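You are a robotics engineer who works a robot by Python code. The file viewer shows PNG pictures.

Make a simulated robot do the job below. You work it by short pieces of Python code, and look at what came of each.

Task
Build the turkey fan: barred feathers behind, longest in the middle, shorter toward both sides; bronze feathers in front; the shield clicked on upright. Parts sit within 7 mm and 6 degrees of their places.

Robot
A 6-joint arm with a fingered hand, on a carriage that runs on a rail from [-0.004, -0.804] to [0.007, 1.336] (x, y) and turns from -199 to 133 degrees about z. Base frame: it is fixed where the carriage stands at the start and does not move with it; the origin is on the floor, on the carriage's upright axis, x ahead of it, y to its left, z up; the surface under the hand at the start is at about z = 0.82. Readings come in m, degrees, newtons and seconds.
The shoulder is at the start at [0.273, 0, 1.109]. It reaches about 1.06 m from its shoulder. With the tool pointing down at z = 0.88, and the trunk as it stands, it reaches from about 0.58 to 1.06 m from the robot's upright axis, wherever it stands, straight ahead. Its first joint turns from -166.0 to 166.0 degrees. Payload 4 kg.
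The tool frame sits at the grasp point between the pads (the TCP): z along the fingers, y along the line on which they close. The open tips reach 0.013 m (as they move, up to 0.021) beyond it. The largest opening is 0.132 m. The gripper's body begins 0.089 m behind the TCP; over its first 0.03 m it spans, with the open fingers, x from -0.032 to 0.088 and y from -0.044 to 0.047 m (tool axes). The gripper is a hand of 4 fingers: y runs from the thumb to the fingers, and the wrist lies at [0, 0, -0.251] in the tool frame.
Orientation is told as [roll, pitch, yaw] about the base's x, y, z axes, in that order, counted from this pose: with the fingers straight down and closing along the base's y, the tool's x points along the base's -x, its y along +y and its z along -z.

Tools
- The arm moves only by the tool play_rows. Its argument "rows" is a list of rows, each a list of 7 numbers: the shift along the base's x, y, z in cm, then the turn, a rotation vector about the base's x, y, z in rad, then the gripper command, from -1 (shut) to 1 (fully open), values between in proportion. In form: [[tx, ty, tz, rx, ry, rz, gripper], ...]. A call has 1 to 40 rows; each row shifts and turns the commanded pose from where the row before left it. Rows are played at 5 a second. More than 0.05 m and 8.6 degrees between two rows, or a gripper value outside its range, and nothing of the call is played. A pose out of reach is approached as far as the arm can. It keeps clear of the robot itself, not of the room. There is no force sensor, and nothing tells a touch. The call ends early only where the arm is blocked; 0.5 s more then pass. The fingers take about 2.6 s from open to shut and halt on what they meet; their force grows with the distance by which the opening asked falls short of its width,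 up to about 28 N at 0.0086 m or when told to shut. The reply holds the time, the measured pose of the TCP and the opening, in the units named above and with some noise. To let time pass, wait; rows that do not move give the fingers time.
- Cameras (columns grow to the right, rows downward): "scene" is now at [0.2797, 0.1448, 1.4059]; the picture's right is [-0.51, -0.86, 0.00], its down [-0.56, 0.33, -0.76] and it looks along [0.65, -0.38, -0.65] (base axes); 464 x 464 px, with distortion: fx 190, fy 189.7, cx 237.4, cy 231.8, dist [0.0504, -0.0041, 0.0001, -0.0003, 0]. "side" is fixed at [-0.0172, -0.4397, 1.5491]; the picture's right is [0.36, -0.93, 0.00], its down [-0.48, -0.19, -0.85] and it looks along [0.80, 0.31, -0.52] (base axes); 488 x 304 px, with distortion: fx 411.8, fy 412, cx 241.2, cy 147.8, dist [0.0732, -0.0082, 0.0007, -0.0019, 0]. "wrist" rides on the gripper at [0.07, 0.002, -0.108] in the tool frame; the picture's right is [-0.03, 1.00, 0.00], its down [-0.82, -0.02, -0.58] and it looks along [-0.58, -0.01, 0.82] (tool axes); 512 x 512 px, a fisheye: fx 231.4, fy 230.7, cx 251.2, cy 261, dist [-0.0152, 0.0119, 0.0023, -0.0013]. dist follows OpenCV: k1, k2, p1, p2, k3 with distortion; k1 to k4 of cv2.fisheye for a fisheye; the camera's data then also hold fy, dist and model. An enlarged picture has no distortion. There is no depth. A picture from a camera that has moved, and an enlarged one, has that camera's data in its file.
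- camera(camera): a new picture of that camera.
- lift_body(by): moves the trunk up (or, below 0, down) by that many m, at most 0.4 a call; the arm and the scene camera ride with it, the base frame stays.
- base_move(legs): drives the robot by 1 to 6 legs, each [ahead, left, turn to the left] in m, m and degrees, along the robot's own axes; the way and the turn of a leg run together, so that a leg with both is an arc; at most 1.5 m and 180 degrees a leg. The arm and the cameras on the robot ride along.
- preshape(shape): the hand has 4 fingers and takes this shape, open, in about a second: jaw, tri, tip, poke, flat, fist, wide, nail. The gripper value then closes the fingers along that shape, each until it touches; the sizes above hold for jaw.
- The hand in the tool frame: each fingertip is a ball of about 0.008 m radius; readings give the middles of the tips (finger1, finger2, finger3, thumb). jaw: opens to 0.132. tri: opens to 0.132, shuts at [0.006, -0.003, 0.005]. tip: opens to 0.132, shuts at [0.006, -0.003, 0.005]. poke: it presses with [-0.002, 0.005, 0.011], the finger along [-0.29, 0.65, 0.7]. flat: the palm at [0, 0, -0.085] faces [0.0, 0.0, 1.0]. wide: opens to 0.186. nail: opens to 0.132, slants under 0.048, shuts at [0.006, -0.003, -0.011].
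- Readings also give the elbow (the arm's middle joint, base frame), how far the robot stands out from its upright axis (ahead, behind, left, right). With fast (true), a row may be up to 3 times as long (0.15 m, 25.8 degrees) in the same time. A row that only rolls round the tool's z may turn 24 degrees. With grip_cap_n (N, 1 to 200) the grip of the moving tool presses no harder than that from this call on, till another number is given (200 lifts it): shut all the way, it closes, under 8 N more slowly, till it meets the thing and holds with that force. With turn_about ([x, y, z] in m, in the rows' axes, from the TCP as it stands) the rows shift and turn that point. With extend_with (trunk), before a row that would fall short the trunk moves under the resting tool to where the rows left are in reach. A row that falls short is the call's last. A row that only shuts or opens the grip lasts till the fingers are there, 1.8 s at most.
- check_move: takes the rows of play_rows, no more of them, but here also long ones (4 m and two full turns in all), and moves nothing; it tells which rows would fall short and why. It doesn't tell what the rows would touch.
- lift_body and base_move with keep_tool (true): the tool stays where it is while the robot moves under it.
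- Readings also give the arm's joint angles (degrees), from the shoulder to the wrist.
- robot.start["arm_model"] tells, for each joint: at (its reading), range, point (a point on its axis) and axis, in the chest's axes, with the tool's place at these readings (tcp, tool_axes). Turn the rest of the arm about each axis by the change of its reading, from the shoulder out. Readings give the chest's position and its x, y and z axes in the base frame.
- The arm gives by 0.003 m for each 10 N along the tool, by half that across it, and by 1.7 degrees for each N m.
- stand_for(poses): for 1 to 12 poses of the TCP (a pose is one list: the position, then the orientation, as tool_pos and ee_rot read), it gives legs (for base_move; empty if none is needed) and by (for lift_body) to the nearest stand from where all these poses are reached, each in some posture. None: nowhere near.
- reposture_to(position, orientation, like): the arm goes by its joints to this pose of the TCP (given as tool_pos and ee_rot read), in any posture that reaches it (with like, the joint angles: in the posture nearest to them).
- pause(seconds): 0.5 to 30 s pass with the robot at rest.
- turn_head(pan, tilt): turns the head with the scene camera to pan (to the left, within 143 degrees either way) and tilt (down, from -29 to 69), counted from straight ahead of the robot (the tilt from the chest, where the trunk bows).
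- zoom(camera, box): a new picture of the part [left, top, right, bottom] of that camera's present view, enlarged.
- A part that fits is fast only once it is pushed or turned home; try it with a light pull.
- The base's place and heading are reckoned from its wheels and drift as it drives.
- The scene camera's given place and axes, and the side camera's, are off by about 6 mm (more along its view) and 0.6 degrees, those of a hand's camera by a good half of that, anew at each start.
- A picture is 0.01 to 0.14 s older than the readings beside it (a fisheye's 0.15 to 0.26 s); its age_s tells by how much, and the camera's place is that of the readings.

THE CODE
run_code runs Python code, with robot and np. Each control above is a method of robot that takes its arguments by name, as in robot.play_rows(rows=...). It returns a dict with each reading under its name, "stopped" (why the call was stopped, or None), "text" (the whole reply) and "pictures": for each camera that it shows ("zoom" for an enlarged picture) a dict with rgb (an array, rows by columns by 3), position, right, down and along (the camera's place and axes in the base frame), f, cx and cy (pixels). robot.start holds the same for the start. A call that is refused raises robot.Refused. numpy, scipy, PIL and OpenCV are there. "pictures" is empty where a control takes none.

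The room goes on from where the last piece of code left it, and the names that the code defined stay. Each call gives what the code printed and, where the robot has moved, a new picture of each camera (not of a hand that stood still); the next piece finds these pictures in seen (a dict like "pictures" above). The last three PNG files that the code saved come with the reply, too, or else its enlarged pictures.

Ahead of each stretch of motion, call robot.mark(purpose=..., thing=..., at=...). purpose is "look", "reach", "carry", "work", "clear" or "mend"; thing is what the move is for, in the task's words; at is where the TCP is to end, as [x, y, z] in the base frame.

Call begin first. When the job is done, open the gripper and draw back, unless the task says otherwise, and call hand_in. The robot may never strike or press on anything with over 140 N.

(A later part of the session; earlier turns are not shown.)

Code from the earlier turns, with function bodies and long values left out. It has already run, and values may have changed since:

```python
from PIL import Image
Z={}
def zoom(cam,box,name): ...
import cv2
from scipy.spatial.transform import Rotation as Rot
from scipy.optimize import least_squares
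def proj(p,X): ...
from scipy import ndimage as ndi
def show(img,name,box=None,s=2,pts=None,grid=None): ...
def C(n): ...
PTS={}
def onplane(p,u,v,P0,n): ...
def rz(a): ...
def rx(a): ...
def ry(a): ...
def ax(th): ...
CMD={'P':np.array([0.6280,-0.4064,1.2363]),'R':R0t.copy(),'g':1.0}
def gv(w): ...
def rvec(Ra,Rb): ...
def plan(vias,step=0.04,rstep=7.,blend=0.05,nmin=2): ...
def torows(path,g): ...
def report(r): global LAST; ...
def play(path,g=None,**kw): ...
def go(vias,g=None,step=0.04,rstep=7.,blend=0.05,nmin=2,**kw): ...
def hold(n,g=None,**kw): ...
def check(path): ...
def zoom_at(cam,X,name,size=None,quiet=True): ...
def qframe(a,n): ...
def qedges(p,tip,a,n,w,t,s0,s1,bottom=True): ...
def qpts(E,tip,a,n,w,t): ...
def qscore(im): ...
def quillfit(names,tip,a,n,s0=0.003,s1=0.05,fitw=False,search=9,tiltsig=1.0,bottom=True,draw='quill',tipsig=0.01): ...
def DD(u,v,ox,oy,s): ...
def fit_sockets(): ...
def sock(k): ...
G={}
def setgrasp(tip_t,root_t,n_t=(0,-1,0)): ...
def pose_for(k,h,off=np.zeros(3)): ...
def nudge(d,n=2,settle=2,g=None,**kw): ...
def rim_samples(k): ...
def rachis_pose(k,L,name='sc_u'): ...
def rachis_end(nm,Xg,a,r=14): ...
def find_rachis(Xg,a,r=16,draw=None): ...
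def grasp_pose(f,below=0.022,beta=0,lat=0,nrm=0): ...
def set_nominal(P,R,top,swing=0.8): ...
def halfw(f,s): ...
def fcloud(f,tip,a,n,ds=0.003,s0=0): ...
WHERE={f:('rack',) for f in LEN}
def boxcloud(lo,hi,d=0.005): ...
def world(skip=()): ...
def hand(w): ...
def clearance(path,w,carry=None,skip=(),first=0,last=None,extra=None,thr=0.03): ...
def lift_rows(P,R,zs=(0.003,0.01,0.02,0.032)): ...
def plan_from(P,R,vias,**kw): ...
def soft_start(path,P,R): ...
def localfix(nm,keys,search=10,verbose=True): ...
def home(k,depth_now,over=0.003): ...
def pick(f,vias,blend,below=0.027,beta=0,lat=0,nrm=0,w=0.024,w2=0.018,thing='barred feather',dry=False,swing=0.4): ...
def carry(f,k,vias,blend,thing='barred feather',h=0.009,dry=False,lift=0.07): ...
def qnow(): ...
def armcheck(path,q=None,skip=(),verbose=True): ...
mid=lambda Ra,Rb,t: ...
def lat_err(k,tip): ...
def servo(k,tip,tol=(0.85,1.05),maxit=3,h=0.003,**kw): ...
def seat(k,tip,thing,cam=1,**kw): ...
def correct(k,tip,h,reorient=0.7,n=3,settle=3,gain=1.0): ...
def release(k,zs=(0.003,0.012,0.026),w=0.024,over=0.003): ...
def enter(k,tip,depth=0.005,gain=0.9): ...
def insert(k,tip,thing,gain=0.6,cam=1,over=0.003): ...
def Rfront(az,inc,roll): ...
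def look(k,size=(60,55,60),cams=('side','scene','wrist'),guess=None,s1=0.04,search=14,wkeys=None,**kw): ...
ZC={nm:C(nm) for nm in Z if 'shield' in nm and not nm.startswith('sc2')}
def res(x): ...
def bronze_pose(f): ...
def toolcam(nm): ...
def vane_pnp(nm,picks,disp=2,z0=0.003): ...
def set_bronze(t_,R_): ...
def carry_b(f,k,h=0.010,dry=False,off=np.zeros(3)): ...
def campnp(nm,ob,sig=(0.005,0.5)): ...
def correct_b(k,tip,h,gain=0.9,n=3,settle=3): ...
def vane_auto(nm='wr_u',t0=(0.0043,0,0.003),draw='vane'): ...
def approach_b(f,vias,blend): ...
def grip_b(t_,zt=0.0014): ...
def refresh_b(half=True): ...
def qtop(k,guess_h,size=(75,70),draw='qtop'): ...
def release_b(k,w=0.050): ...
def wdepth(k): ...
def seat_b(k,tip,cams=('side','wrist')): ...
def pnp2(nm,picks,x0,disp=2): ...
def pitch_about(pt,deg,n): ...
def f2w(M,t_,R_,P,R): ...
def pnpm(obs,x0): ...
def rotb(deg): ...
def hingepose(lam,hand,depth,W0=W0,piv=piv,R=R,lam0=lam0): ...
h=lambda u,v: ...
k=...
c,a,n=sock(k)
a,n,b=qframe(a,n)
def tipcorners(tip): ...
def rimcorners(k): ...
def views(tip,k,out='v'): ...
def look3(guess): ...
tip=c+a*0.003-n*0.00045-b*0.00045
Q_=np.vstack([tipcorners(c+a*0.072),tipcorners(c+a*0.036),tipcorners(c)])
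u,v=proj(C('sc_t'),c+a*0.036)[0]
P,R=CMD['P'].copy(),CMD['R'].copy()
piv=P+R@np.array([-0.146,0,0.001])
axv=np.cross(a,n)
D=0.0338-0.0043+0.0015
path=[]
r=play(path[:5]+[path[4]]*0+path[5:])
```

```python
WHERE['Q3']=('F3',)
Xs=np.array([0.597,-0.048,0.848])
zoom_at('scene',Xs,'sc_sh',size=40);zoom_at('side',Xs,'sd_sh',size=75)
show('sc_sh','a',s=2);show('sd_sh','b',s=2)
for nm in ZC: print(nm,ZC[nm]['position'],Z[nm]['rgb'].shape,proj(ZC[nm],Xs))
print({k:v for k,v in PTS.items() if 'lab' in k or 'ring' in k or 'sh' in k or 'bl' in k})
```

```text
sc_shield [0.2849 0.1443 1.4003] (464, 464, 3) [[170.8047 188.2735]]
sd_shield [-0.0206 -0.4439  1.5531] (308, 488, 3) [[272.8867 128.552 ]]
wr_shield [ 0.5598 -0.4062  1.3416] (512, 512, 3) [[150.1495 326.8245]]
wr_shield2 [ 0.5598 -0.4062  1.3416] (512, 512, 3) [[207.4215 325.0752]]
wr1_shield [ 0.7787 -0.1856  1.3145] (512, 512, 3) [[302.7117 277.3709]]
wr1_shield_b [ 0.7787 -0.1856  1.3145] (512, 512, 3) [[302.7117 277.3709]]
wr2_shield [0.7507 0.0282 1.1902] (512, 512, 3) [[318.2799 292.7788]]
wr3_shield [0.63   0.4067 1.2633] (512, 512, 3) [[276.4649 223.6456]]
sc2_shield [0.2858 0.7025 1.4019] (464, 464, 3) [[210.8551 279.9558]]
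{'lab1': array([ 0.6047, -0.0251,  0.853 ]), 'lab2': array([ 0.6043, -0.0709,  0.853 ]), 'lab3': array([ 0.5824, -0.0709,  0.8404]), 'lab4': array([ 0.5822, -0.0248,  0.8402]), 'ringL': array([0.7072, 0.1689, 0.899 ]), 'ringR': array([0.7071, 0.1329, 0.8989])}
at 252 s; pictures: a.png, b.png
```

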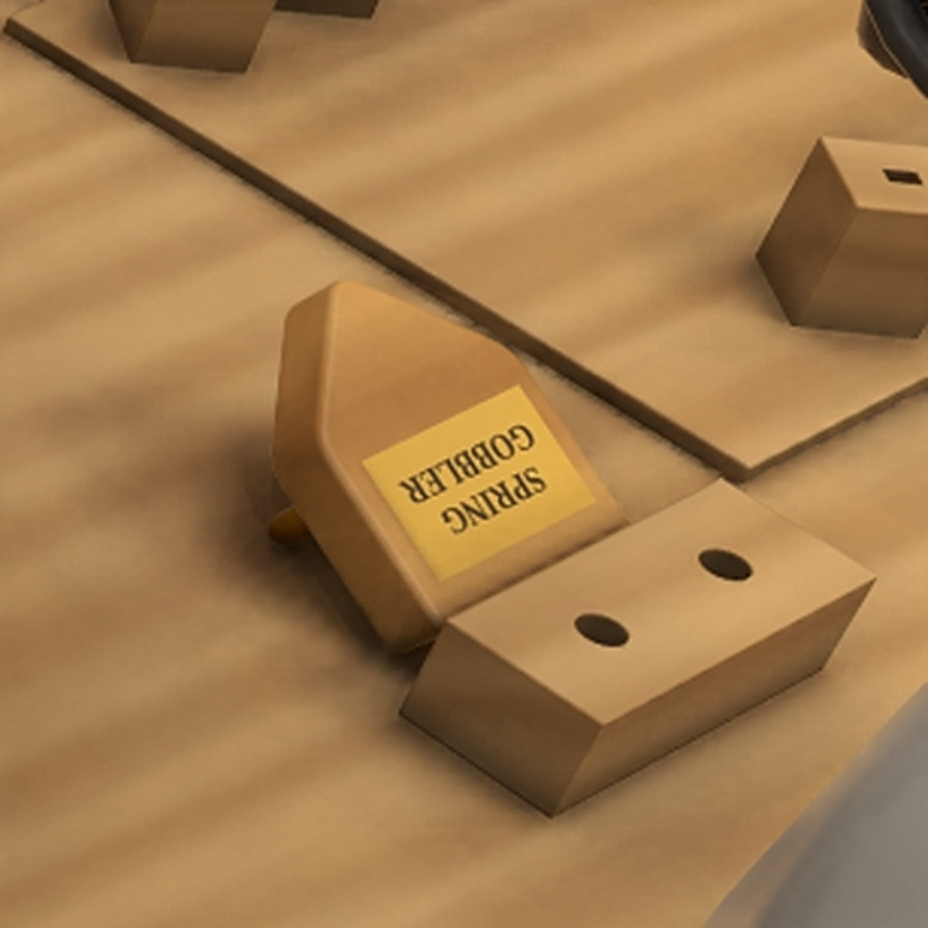

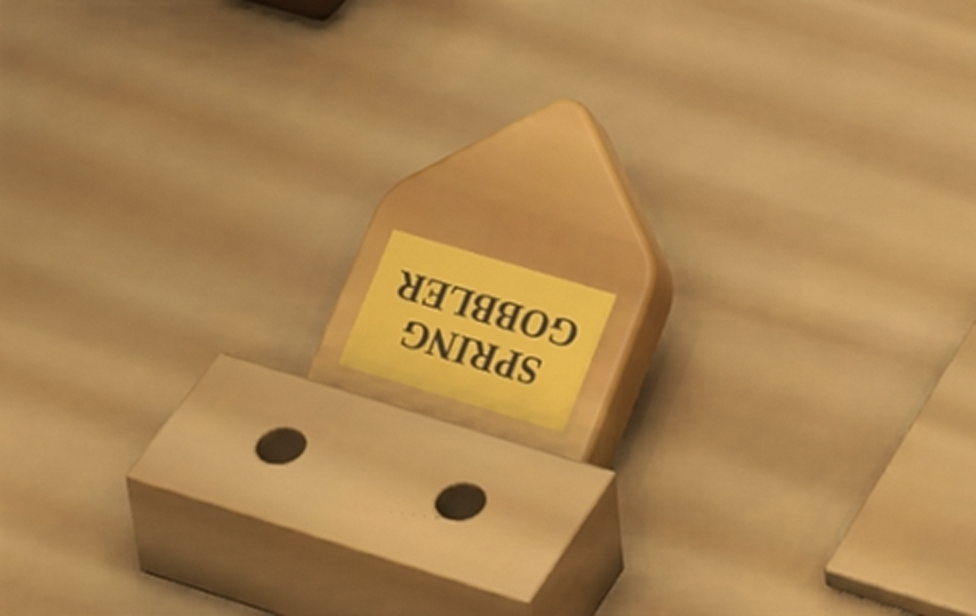

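```python
ims=[]
for nm in['wr_shield2','wr1_shield','wr2_shield','wr3_shield','sc2_shield','sc_shield']:
    u,v=proj(ZC[nm],Xs+[0.004,0,0])[0];hw=int(ZC[nm]['f']*0.055/np.linalg.norm(ZC[nm]['position']-Xs));print(nm,u,v,hw)
    im=show(nm,None,box=[u-hw,v-hw,u+hw,v+hw],s=250/hw);o=np.zeros((500,500,3),np.uint8);o[:min(500,im.shape[0]),:min(500,im.shape[1])]=im[:500,:500];ims.append(o)
Image.fromarray(np.vstack([np.hstack(ims[:3]),np.hstack(ims[3:])])).save('a.png')
```

```text
wr_shield2 202.72763463601223 336.9213322578888 96
wr1_shield 308.1398843089038 269.2369392326551 106
wr2_shield 331.72451841970644 292.100248947774 157
wr3_shield 287.1022737499911 223.43578549630814 145
sc2_shield 205.53922248631022 276.60387826152436 71
sc_shield 166.07431210451895 181.4228486471795 122
at 252 s; pictures: a.png
```

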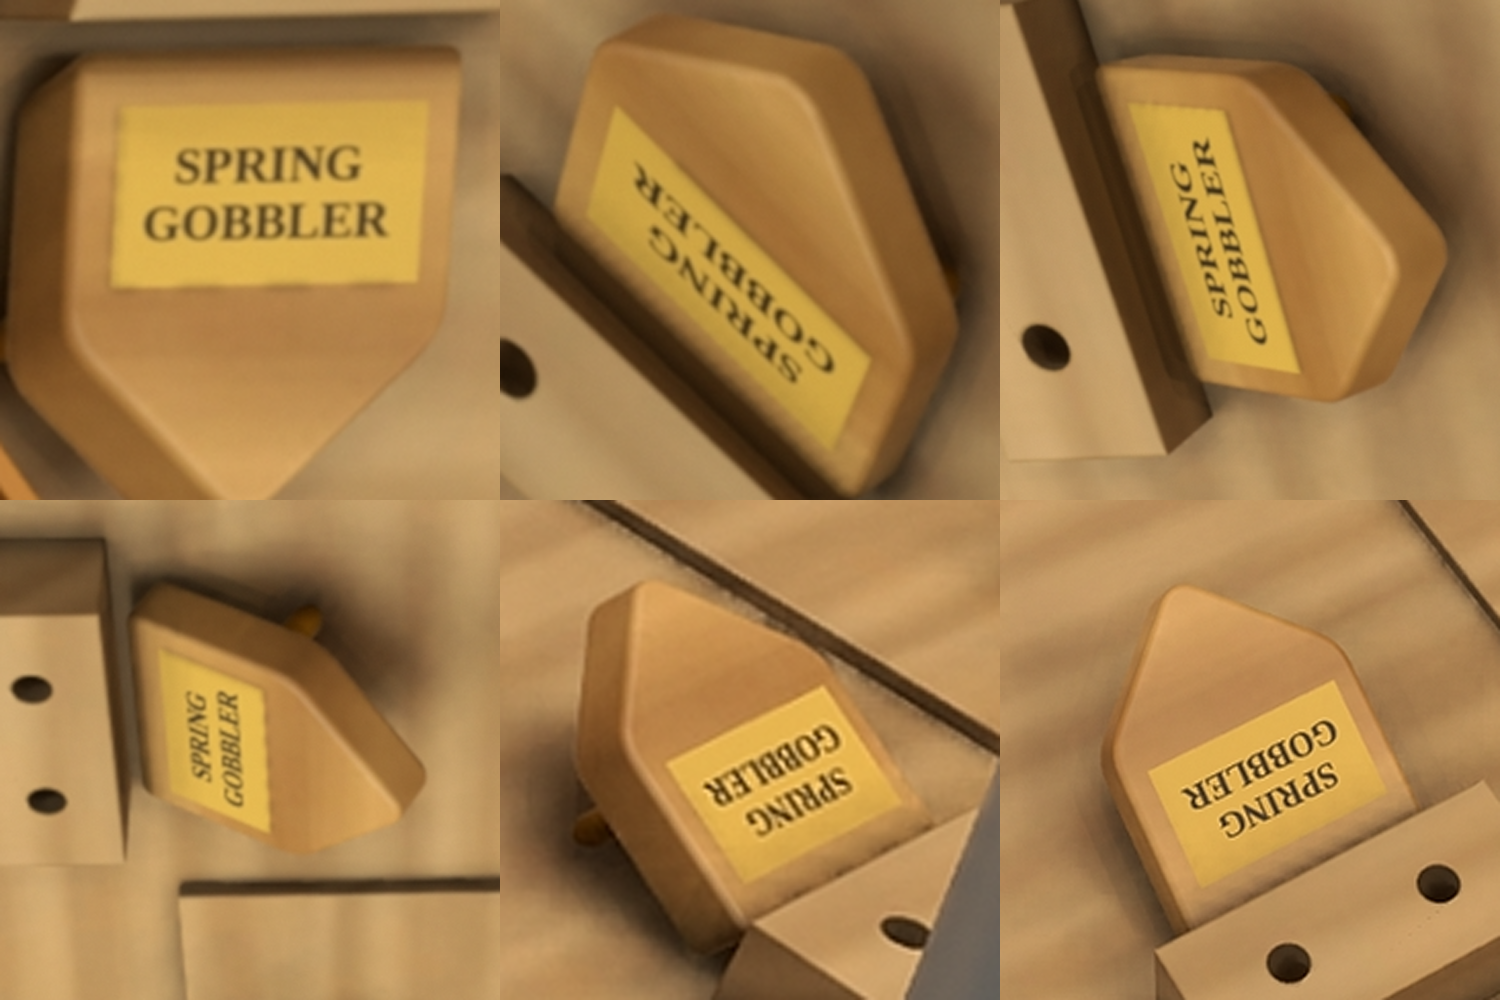

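```python
def mont(u,v,ox,oy,bx,by,s): return ((u-ox+.5)/s-.5+bx,(v-oy+.5)/s-.5+by)
h=lambda u,v:((u+.5)/2-.5,(v+.5)/2-.5)
# names: t top corner, s shoulder, p point, l0/l1 label (top/bottom row); side +1 = +Y; face f/b
OB=[]
def add(nm,cam,T,lst):
    for key,sd,fc,u,v in lst: OB.append((nm,cam,key,sd,fc,np.array(T(u,v))))
add('a',C('sc_sh'),h,[('p',0,0,340,281),('s',1,0,321,440),('t',1,0,440,622),('s',-1,0,511,349),('p',0,1,287,314),('s',1,1,273,462),('t',1,1,392,654),('l1',1,0,362,461),('l1',-1,0,519,385),('l0',1,0,440,581),('l0',-1,0,599,501),('pin',1,0,274,531)])
add('b',C('sd_sh'),h,[('p',0,0,571,96),('s',1,0,387,195),('s',-1,0,653,262),('s',-1,1,674,290),('l1',1,0,393,230),('l1',-1,0,616,295),('l0',1,0,339,364),('l0',-1,0,567,433)])
add('c',ZC['wr3_shield'],lambda u,v:mont(u,v,0,500,142,78,250/145),[('t',1,0,131,615),('s',1,0,300,686),('p',0,0,405,814),('s',-1,0,305,854),('t',-1,0,145,791),('t',1,1,163,581),('s',1,1,330,649),('p',0,1,430,776),('pin',1,0,310,610),('l0',1,0,160,649),('l1',1,0,264,688),('l1',-1,0,270,835),('l0',-1,0,171,797)])
add('d',ZC['wr2_shield'],lambda u,v:mont(u,v,1000,0,174,135,250/157),[('t',1,0,1096,67),('s',1,0,1256,79),('p',0,0,1401,262),('s',-1,0,1336,403),('p',0,1,1452,250),('s',1,1,1301,62),('l0',1,0,1129,102),('l1',1,0,1225,110),('l1',-1,0,1300,374),('l0',-1,0,1208,358)])
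add('e',ZC['wr_shield2'],lambda u,v:mont(u,v,0,0,106,240,250/96),[('t',-1,0,77,55),('t',1,0,462,46),('s',-1,0,71,336),('s',1,0,444,331),('t',-1,1,17,104),('s',-1,1,6,371),('l0',-1,0,119,106),('l0',1,0,429,100),('l1',-1,0,111,289),('l1',1,0,418,282)])
def shm(x,key,sd,fc):
    W,u0,u1,u2,T,lw,lh,pu,pl=x[6:15]
    return {'t':[u0,sd*W,-T*fc],'s':[u1,sd*W,-T*fc],'p':[u2,0,-T*fc],'l0':[-lh,sd*lw,0],'l1':[lh,sd*lw,0],'pin':[pu,sd*0.018,-T-pl]}[key]
R0s=np.array([[0.868,0,-0.497],[0,1,0],[0.497,0,0.868]])
def f(x):
    R=Rot.from_rotvec(x[3:6]).as_matrix()@R0s;o=[]
    for nm,cam,key,sd,fc,uv in OB:
        j='abcde'.index(nm);X=x[:3]+R@shm(x,key,sd,fc);sc=np.linalg.norm(cam['position']-X)/cam['f']*1000
        o.append(((proj(cam,X)[0]-uv)*sc+x[15+2*j:17+2*j])/(0.25 if key[0]=='l' else 0.7))
    return np.concatenate(o+[x[15:]/1.0])
x0=np.array([0.5934,-0.0479,0.8467,0,0,0,0.03,-0.02,0.02,0.048,0.012,0.023,0.013,0.01,0.017]+[0]*10)
s=least_squares(f,x0,x_scale=[1e-3]*3+[1e-2]*3+[1e-3]*9+[1]*10);xs=s.x
print(xs[:3],np.degrees(xs[3:6]),dict(zip('W u0 u1 u2 T lw lh pu pl'.split(),(xs[6:15]*1000).round(1))),xs[15:].round(1),np.sqrt((s.fun**2).mean()))
SO=xs[:3].copy();SR=Rot.from_rotvec(xs[3:6]).as_matrix()@R0s;print(SR)
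for key,sd,fc in[('t',1,0),('t',1,1),('s',1,0),('s',1,1),('p',0,0),('pin',1,0)]: print(key,fc,SO+SR@shm(xs,key,sd,fc))
```

```text
[ 0.5936 -0.0475  0.846 ] [-0.2145  0.5472 -0.4487] {'W': np.float64(28.2), 'u0': np.float64(-20.3), 'u1': np.float64(20.1), 'u2': np.float64(45.7), 'T': np.float64(13.5), 'lw': np.float64(23.1), 'lh': np.float64(12.9), 'pu': np.float64(8.4), 'pl': np.float64(16.5)} [ 0.7 -0.1  0.3  0.2 -0.1  0.   0.4 -1.2 -0.3 -0.2] 1.1996608714995645
[[ 0.8727  0.0078 -0.4887]
 [-0.005   1.      0.0071]
 [ 0.4887 -0.0038  0.8727]]
t 0 [ 0.5762 -0.0192  0.836 ]
t 1 [ 0.5827 -0.0193  0.8242]
s 0 [ 0.6114 -0.0194  0.8557]
s 1 [ 0.618  -0.0195  0.844 ]
p 0 [ 0.6335 -0.0477  0.8683]
pin 0 [ 0.6157 -0.0297  0.8239]
at 252 s; pictures: none, as the robot has not moved
```

```python
SH=dict(W=0.0287,u0=-0.0208,u1=0.0201,u2=0.046,T=0.0137,pu=0.0084,pl=0.017)
def shcloud():
    P=[]
    for u in np.arange(SH['u0'],SH['u2']+1e-6,0.0033):
        hw=SH['W'] if u<SH['u1'] else max(0.002,SH['W']*(1-(u-SH['u1'])/0.028))
        for y in np.linspace(-hw,hw,max(2,int(hw/0.002))):
            for z in(0,-SH['T']/2,-SH['T']): P.append([u,y,z])
    for sd in(1,-1):
        for z in np.linspace(0,SH['pl'],5):
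            for t in np.linspace(0,2*np.pi,6,endpoint=False): P.append([SH['pu']+.0035*np.cos(t),sd*.018+.0035*np.sin(t),-SH['T']-z])
    return np.array(P)
SHM=shcloud();SHIELD=SHM@SR.T+SO
dl=np.radians(30)
RS_T=np.array([[np.cos(dl),0,np.sin(dl)],[0,-1,0],[np.sin(dl),0,-np.cos(dl)]])  # tool axes (columns) in the shield's frame
pps=np.array([-0.018,0,0.004]);gpt=np.array([0.0075,0,-0.0068])
def shgrasp(SO,SR):
    R=SR@RS_T;return SO+SR@gpt-R@pps,R
Pg,Rg=shgrasp(SO,SR);print(Pg,Rg)
sv=dict(CMD);P,R=CMD['P'].copy(),CMD['R'].copy()
CMD['P']=P+n*0.026+a*0.001
pre=Pg+np.array([-0.012,0,0.016])
path=plan([(CMD['P']+n*0.035,R),(np.array([0.60,-0.035,0.95]),mid(R,Rg,0.8)),(pre,Rg),(Pg,Rg)],blend=[0.025,0.06,0.01])
clearance(path,0.08,thr=0.025);Q=armcheck(path);print(Q[-1].round())
CMD.update(sv)
```

```text
[ 0.6093 -0.0475  0.8612] [[ 0.5114 -0.0078  0.8595]
 [-0.0007 -1.     -0.0086]
 [ 0.8596  0.0038 -0.5114]]
rows 10 clearances mm {'hand-Q2': (np.float64(18.5), 0), 'hand-shield': (np.float64(11.3), 9), 'hand-block': (np.float64(12.0), 9), 'hand-table': (np.float64(9.7), 9)}
arm clearance (np.float64(0.072), np.str_('block'), 9) wall 0.498 table 0.065 limit margin [ 83.  59.  40.  58.  32. 119.] max step [3. 3. 3. 5. 4. 4.]
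[ 79.  59.  89.  82.  58. -53.]
at 252 s; pictures: none, as the robot has not moved
```

```python
robot.mark(purpose='clear',thing='bronze feather',at=(CMD['P']+n*0.026).tolist())
r=release_b('F3')
R=CMD['R'].copy()
path=plan([(CMD['P']+n*0.035,R),(np.array([0.60,-0.035,0.95]),mid(R,Rg,0.8)),(pre,Rg)],blend=[0.025,0.06],step=0.03);path+=[path[-1]]*3
o=clearance(path,0.08,thr=0.025);rr=check(path);assert rr['text'].startswith('every row')
robot.mark(purpose='reach',thing='shield',at=Pg.tolist())
r=play(path[:3],gv(0.055)) if False else None
rows=torows(path,gv(0.08))
for i in range(3): rows[i][6]=gv(0.052+0.006*i)
r=robot.play_rows(rows=rows);CMD['P'],CMD['R'],CMD['g']=path[-1][0].copy(),path[-1][1].copy(),rows[-1][6];report(r)
zoom('wrist',[160,170,350,360],'wr_s');show('wr_s','a',s=2)
zoom_at('scene',np.array([0.72,0.11,1.02]),'sc_t',size=75);show('sc_t','b',s=2)
```

```text
t=253.5 stop None pos [0.7158, 0.0386, 1.0546] err mm [-1.8  0.9  0.7] rot err [-0.01  0.27  0.21] w 0.0495 q [70.1, 47.5, 0.0, 104.5, 108.5, 80.7, -30.7]
t=254.5 stop None pos [0.6917, 0.0373, 1.0564] err mm [0.1 0.1 1.6] rot err [-0.01  0.32  0.13] w 0.0495 q [72.6, 46.8, 0.0, 105.9, 106.4, 82.0, -31.1]
rows 14 clearances mm {'hand-Q2': (np.float64(17.2), 0), 'hand-shield': (np.float64(14.9), 11), 'hand-block': (np.float64(15.3), 11)}
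every row is in reach
fingertips at the last pose, as now bent (base frame): [[0.61, -0.081, 0.891], [0.592, -0.081, 0.86], [0.592, -0.015, 0.86], [0.61, -0.015, 0.891]]
t=257.4 stop None pos [0.5963, -0.0477, 0.8795] err mm [-1.  -0.2  2.3] rot err [ 0.06 -0.05 -0.11] w 0.0798 q [80.4, 57.4, 0.0, 90.2, 80.5, 59.0, -52.3]
wr_s (512, 512, 3) {'position': array([ 0.5386, -0.0484,  0.9938]), 'right': array([-0.0231, -0.9995, -0.0188]), 'down': array([-0.9126,  0.0288, -0.4079]), 'along': array([ 0.4082,  0.0077, -0.9129]), 'f': 543.9, 'cx': 244.3, 'cy': 243.6, 'age_s': 0.223}
at 257 s; pictures: scene, wrist, side, wr_s.png, a.png, b.png
```

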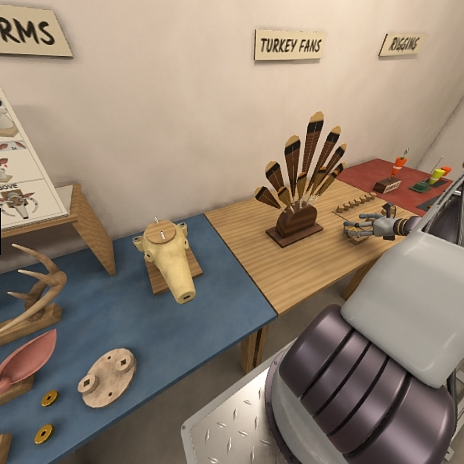

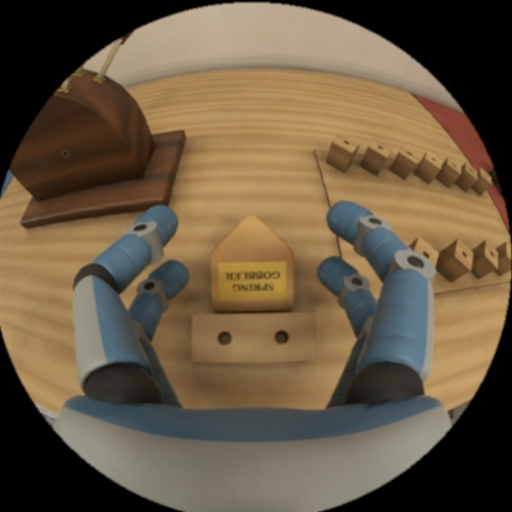

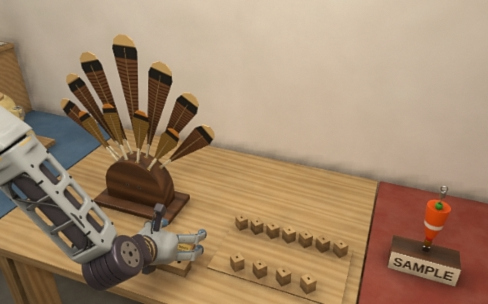

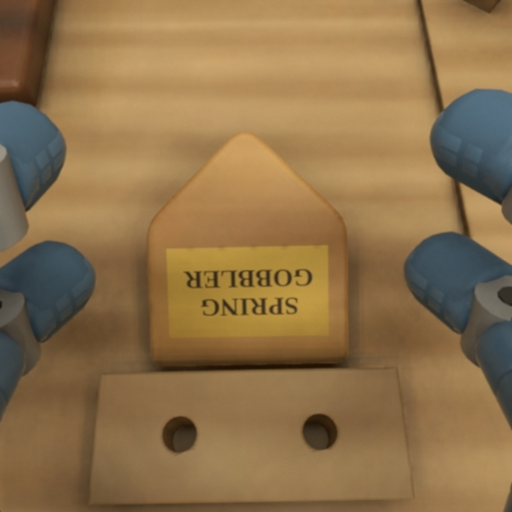

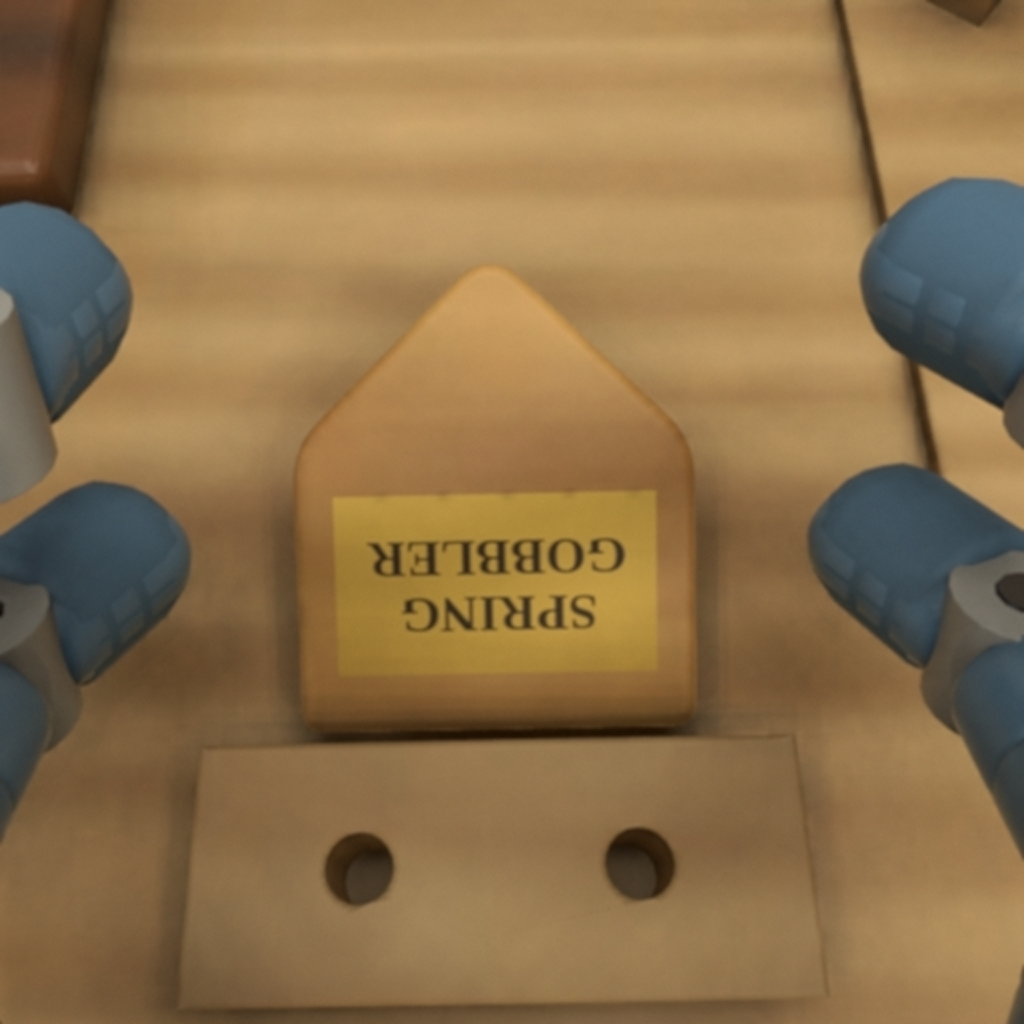

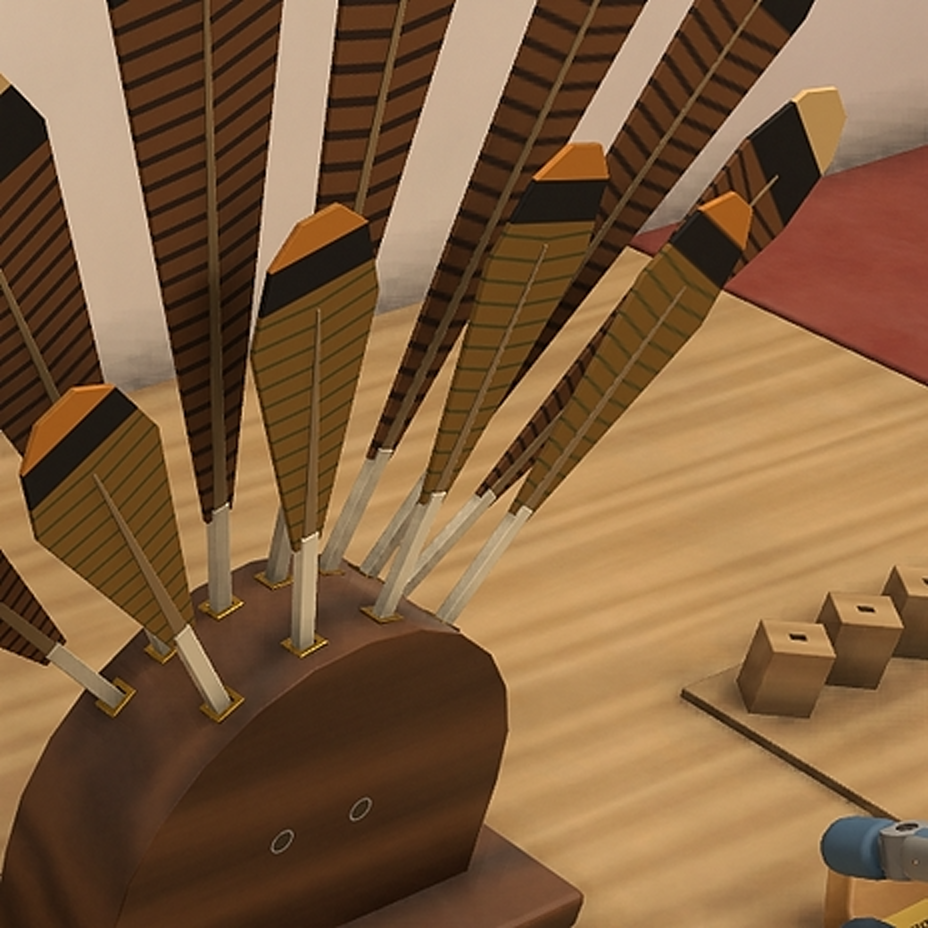

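```python
LW,LH=0.0230,0.0129
LAB=np.array([[LH,LW,0],[LH,-LW,0],[-LH,LW,0],[-LH,-LW,0]])
def refine_label(nm,uv):
    im=Z[nm]['rgb'].astype(np.float32);g=cv2.GaussianBlur(im[...,1]-im[...,2],(0,0),0.8);L=[]
    ctr=uv.mean(0)
    for i,j in((0,1),(1,3),(3,2),(2,0)):
        d=uv[j]-uv[i];N=np.array([d[1],-d[0]])/np.linalg.norm(d);N*=np.sign(N@((uv[i]+uv[j])/2-ctr));pts=[];ss=np.arange(-5,5.01,.25)
        for t in np.linspace(.1,.9,17):
            q=uv[i]+d*t+ss[:,None]*N;gr=-np.gradient(ndi.map_coordinates(g,q.T[::-1],order=3,mode='nearest'),.25);m=np.argmax(gr)
            if gr[m]>3 and 0<m<len(ss)-1: w=np.clip(gr-0.6*gr[m],0,None);pts.append((q*w[:,None]).sum(0)/w.sum())
        vx,vy,x0,y0=cv2.fitLine(np.array(pts,np.float32),cv2.DIST_HUBER,0.3,.01,.01).ravel();L.append(np.cross([x0,y0,1],[x0+vx*100,y0+vy*100,1]))
    X=[np.cross(L[3],L[0]),np.cross(L[0],L[1]),np.cross(L[2],L[3]),np.cross(L[1],L[2])]
    return np.array([x[:2]/x[2] for x in X])
def shield_in_tool(nm,uv,R0,t0,rsig=0.7):
    uv=refine_label(nm,np.array(uv,float));tc=toolcam(nm)
    f=lambda x:np.concatenate([(proj(tc,LAB@(Rot.from_rotvec(x[3:]).as_matrix()@R0).T+x[:3])-uv).ravel()/0.3,x[3:]/np.radians(rsig)])
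    s=least_squares(f,[*t0,0,0,0],x_scale=[1e-3]*3+[1e-2]*3)
    print('label centre in tool mm',(s.x[:3]*1000).round(1),'rot',np.degrees(s.x[3:]).round(2),'res',(s.fun[:8]*.3).round(1));return s.x[:3],Rot.from_rotvec(s.x[3:]).as_matrix()@R0,uv
R=CMD['R'];P=CMD['P']
ts,Rs,uv=shield_in_tool('wr_s',[h(332,497),h(656,490),h(339,675),h(657,668)],R.T@SR,R.T@(SO-P))
print('expected',R.T@(SO-P)*1000,'real offset',(SO-R@ts-P)*1000)
d=R@(ts+Rs@gpt-pps);print('step',d*1000)
tc=toolcam('wr_s')
for u,v in[(297,500),(694,490),(303,700),(696,690),(490,265),(500,722)]:
    X=onplane(tc,*h(u,v),ts-Rs[:,2]*0.002,Rs[:,2]);print((Rs.T@(X-ts)*1000).round(1))
```

```text
label centre in tool mm [-32.9  -1.2  13.9] rot [ 0.07 -0.29  0.02] res [-0.1  0.1 -0.   0.2 -0.1 -0.2  0.2 -0.2]
expected [-28.7202  -0.1543  12.8558] real offset [ 1.1857 -1.0562  4.1209]
step [ 10.8072   1.0659 -20.1712]
[12.4 28.4 -2. ]
[ 12.7 -28.8  -2. ]
[-17.   28.6  -2. ]
[-16.6 -28.9  -2. ]
[45.3 -0.2 -2. ]
[-20.8  -0.2  -2. ]
at 257 s; pictures: none, as the robot has not moved
```

```python
P,R=CMD['P'].copy(),CMD['R'].copy()
r=play([(P+d*s,R) for s in(.15,.45,.75,.93,1,1,1,1)],gv(0.072));print(r['fingertips'])
def shield_now(t0,R0,rsig=0.7,box=[160,170,350,360]):
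    zoom('wrist',box,'wr_s');tc=toolcam('wr_s');im=Z['wr_s']['rgb'].astype(np.float32);g=cv2.GaussianBlur(im[...,1]-im[...,2],(0,0),1.0);best=(-1e9,)
    ts_=np.linspace(.1,.9,7);E=np.concatenate([LAB[i]+(LAB[j]-LAB[i])*ts_[:,None] for i,j in((0,1),(1,3),(3,2),(2,0))])
    I=E-np.sign(E)*(np.abs(E)>=np.array([LH,LW,1])-1e-6)*0.0007;O=2*E-I
    for dz in np.arange(-.006,.0061,.002):
        t1=t0+R0[:,2]*dz;qi=proj(tc,I@R0.T+t1);qo=proj(tc,O@R0.T+t1)
        for du in np.arange(-16,16.1,1.5):
            for dv in np.arange(-20,20.1,1.5):
                v=np.minimum(30,ndi.map_coordinates(g,(qi+[du,dv]).T[::-1],order=1)-ndi.map_coordinates(g,(qo+[du,dv]).T[::-1],order=1)).sum()
                if v>best[0]: best=(v,proj(tc,LAB@R0.T+t1)+[du,dv])
    t,Rr,uv=shield_in_tool('wr_s',best[1],R0,t0,rsig);show('wr_s','a',s=2,pts=uv);return t,Rr
ts,Rs=shield_now(pps-Rs@gpt,Rs)
print('pinch point in the shield mm',(Rs.T@(pps-ts)*1000).round(1))
zoom_at('scene',SO,'sc_t',size=45);show('sc_t','b',s=2)
```

```text
t=259.1 stop None pos [0.608, -0.0473, 0.8585] err mm [-0.1 -0.9  1.4] rot err [ 0.06 -0.05 -0.21] w 0.0711 q [79.3, 59.8, 0.0, 89.1, 82.1, 58.3, -53.7]
[[0.0189, 0.0437, 0.0054], [-0.0176, 0.0431, 0.006], [-0.018, -0.0443, 0.0052], [0.0183, -0.0435, 0.0054]]
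wr_s (512, 512, 3) {'position': array([ 0.5499, -0.0485,  0.9728]), 'right': array([-0.0253, -0.9995, -0.0192]), 'down': array([-0.9123,  0.0309, -0.4083]), 'along': array([ 0.4087,  0.0072, -0.9127]), 'f': 543.9, 'cx': 244.3, 'cy': 243.6, 'age_s': 0.231}
label centre in tool mm [-20.2   0.   -6.6] rot [ 0.06 -0.09  0.01] res [ 0.1  0.2 -0.1  0.3 -0.4 -0.2  0.4 -0.3]
pinch point in the shield mm [ 7.3  0.  -8.1]
at 259 s; pictures: scene, wrist, side, wr_s.png, a.png, b.png
```

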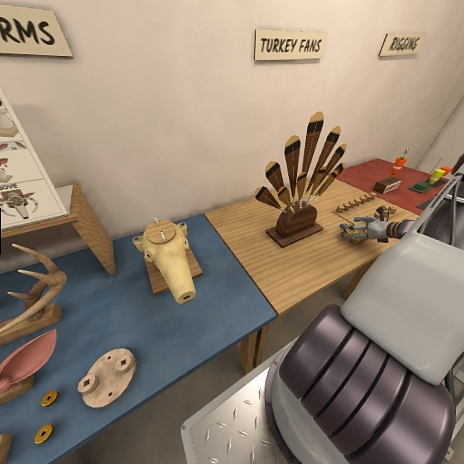

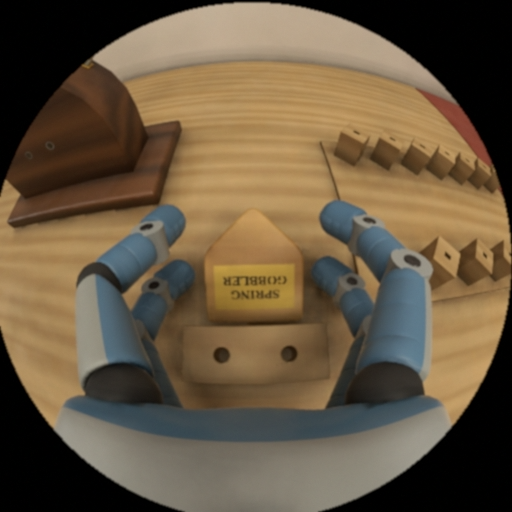

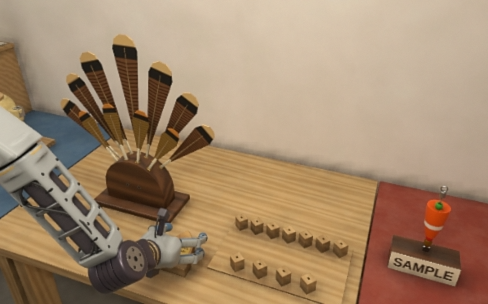

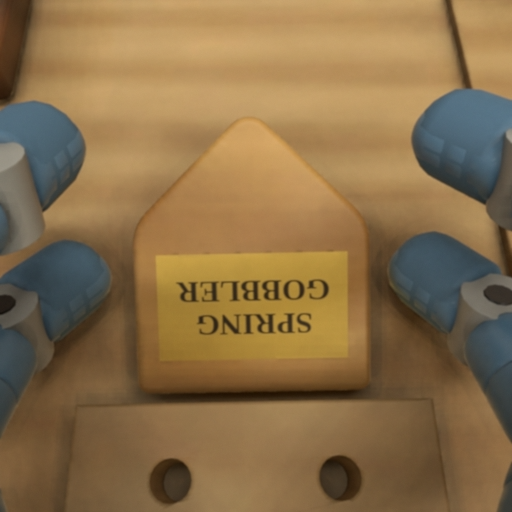

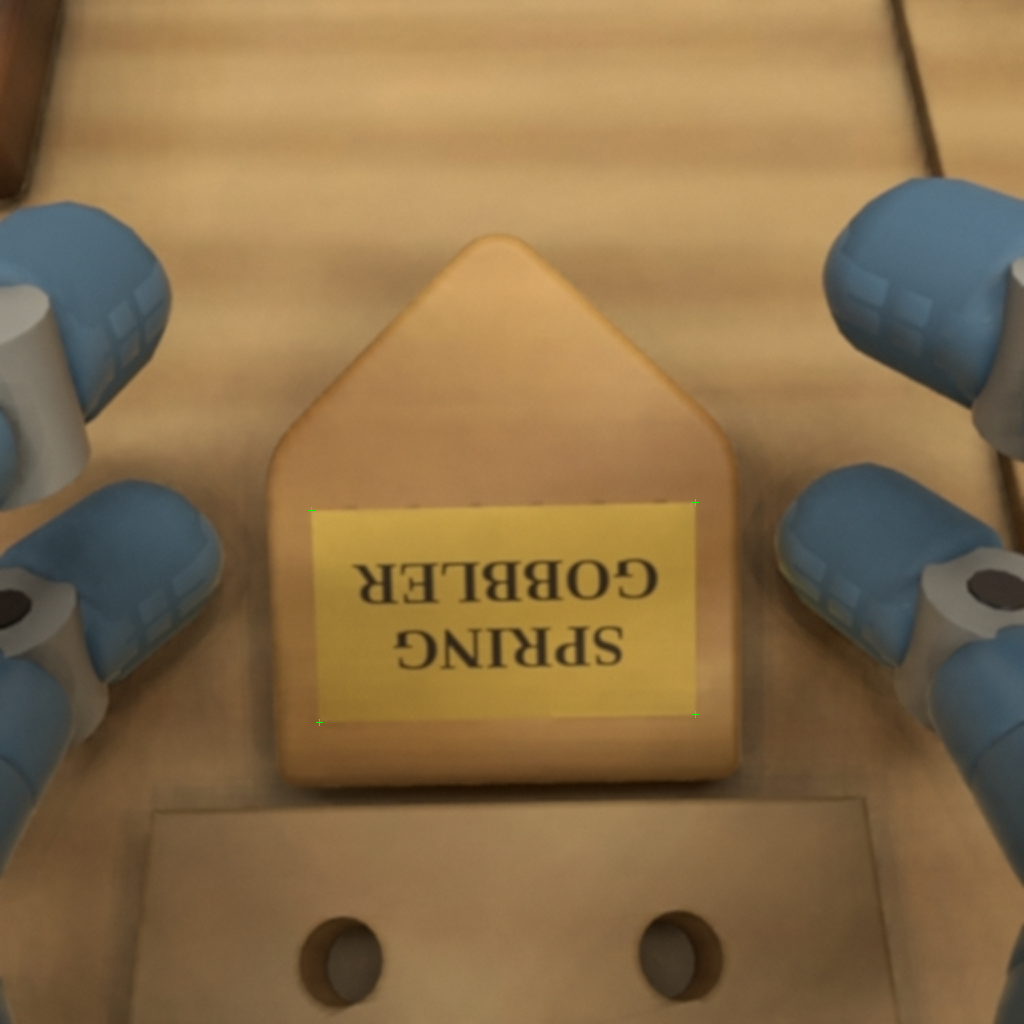

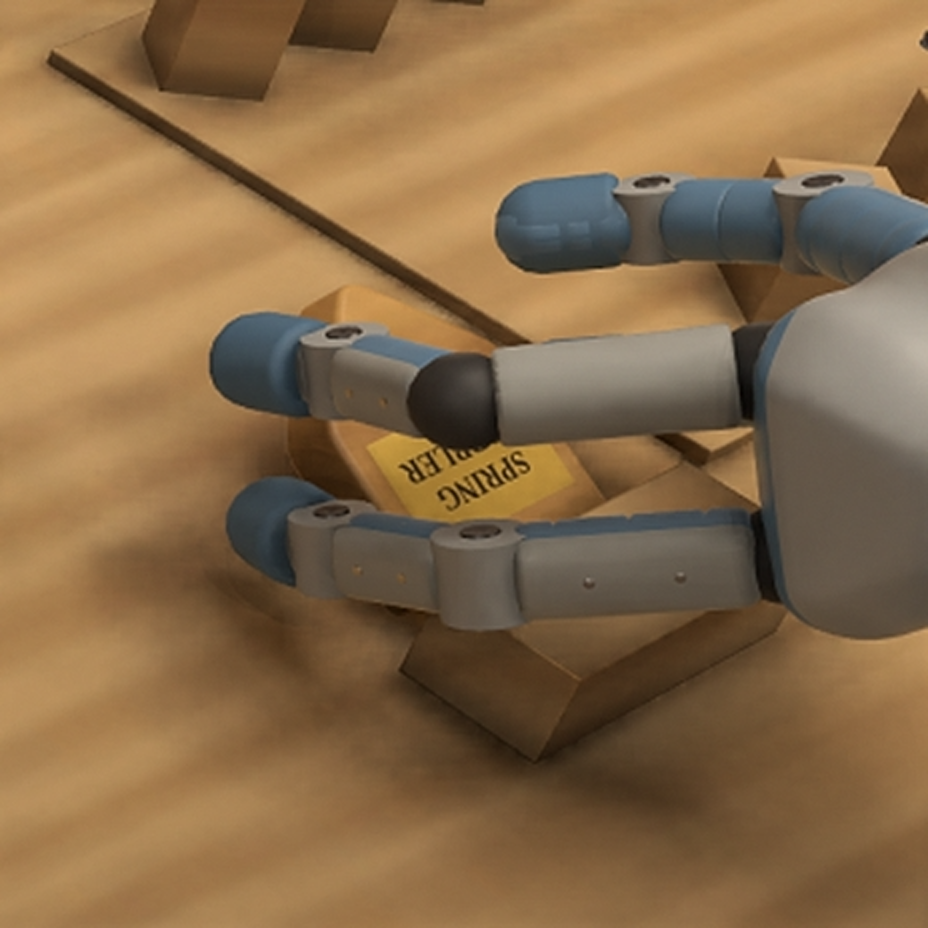

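```python
P,R=CMD['P'].copy(),CMD['R'].copy();d=R@(Rs@np.array([0.0005,0,0.0040]))
r=play([(P+d*s,R) for s in(.5,1,1,1)],gv(0.066));print(r['fingertips'])
ts,Rs=shield_now(ts-R.T@d,Rs)
print('pinch point in the shield mm',(Rs.T@(pps-ts)*1000).round(1),'balls',[(Rs.T@(np.array(f)-ts)*1000).round(1) for f in r['fingertips']])
```

```text
t=260.0 stop None pos [0.6047, -0.0468, 0.8611] err mm [-1.9 -0.4  0.3] rot err [ 0.06 -0.05 -0.21] w 0.0661 q [79.5, 59.4, 0.0, 89.5, 81.9, 58.4, -53.6]
[[0.0178, 0.0413, 0.0043], [-0.0179, 0.0408, 0.0055], [-0.0179, -0.0409, 0.0045], [0.0185, -0.0406, 0.0052]]
wr_s (512, 512, 3) {'position': array([ 0.5478, -0.0468,  0.9753]), 'right': array([-0.022 , -0.9995, -0.021 ]), 'down': array([-0.9124,  0.0286, -0.4083]), 'along': array([ 0.4088,  0.0102, -0.9126]), 'f': 543.9, 'cx': 244.3, 'cy': 243.6, 'age_s': 0.235}
label centre in tool mm [-22.1   0.8  -2.9] rot [-0.12 -0.09 -0.08] res [ 0.1  0.2 -0.   0.2 -0.3 -0.2  0.2 -0.2]
pinch point in the shield mm [ 7.1  0.8 -3.9] balls [array([ 38.1, -40.5,  14. ]), array([  7.9, -40. ,  -5.1]), array([ 7.4, 41.7, -4.2]), array([39.2, 41.4, 13.6])]
at 260 s; pictures: scene, wrist, side, wr_s.png, a.png
```

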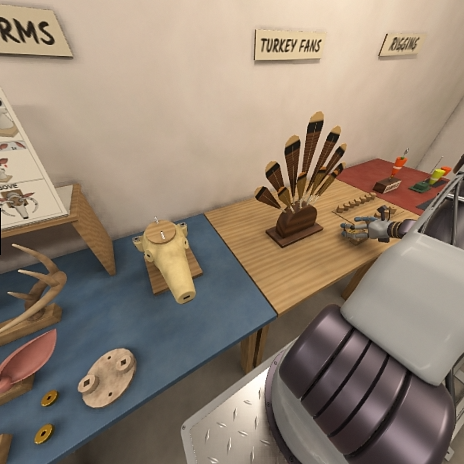

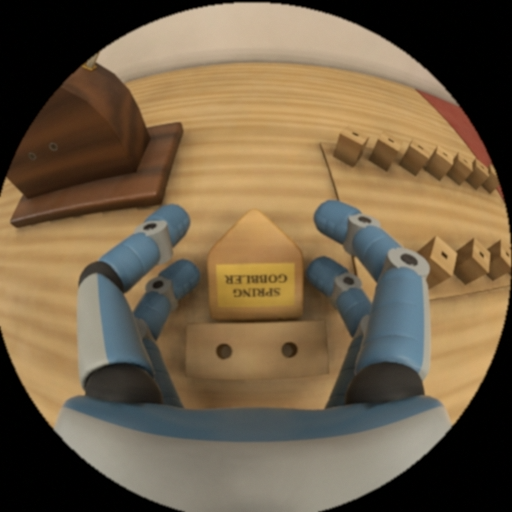

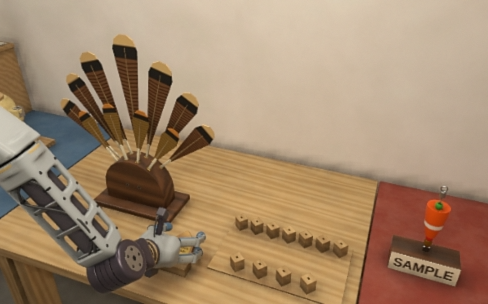

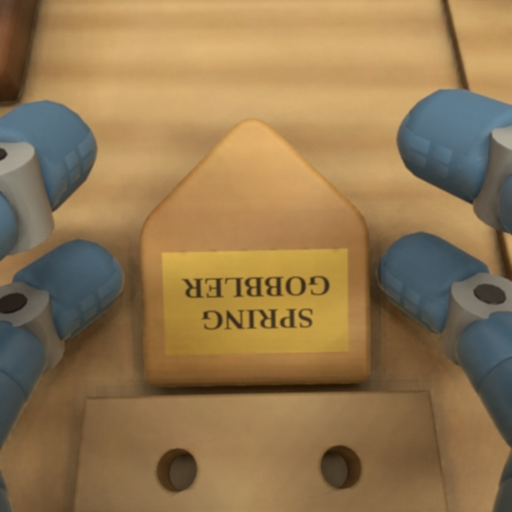

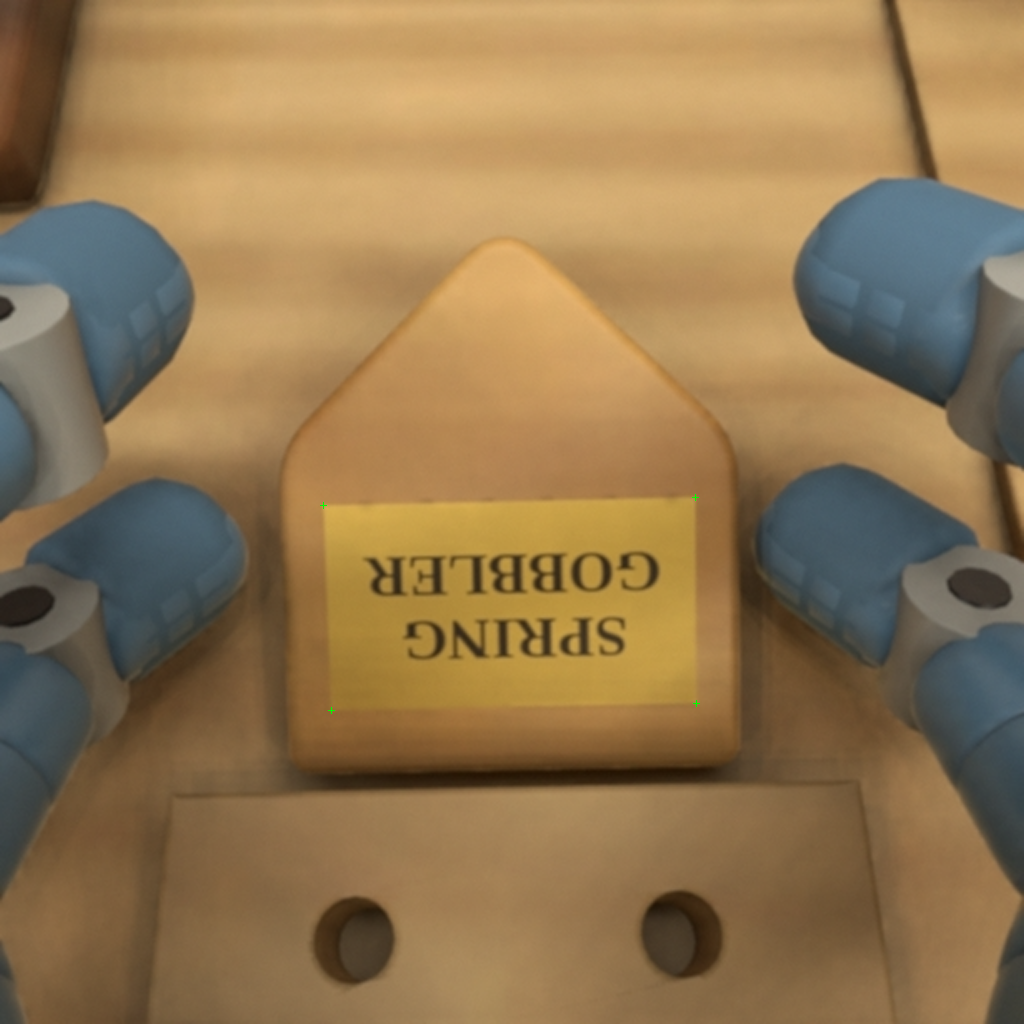

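```python
r=hold(2,gv(0.044),grip_cap_n=200);print(r['fingertips'])
ts,Rs=shield_now(ts,Rs,rsig=2)
print('pinch point in the shield mm',(Rs.T@(pps-ts)*1000).round(1),'balls',[(Rs.T@(np.array(f)-ts)*1000).round(1) for f in r['fingertips']])
zoom_at('scene',SO,'sc_t',size=45);show('sc_t','b',s=2)
```

```text
t=262.1 stop None pos [0.6045, -0.0469, 0.8614] err mm [-2.1 -0.5  0.6] rot err [ 0.06 -0.05 -0.21] w 0.0459 q [79.5, 59.3, 0.0, 89.5, 81.9, 58.4, -53.6]
[[0.018, 0.0302, 0.0052], [-0.0185, 0.0352, 0.0059], [-0.0185, -0.0352, 0.0059], [0.0181, -0.0297, 0.0045]]
wr_s (512, 512, 3) {'position': array([ 0.5476, -0.0469,  0.9756]), 'right': array([-0.0219, -0.9995, -0.0208]), 'down': array([-0.9125,  0.0285, -0.4081]), 'along': array([ 0.4085,  0.01  , -0.9127]), 'f': 543.9, 'cx': 244.3, 'cy': 243.6, 'age_s': 0.21}
label centre in tool mm [-22.1  -0.2  -2.3] rot [ 0.18 -0.4   0.21] res [ 0.   0.1 -0.1  0.2 -0.2 -0.1  0.2 -0.2]
pinch point in the shield mm [ 6.8 -0.2 -3.3] balls [array([ 38.3, -30.3,  14.3]), array([  7.3, -35.5,  -5.1]), array([ 7.3, 34.9, -5.3]), array([38. , 29.6, 14.7])]
at 262 s; pictures: scene, wrist, side, wr_s.png, a.png, b.png
```

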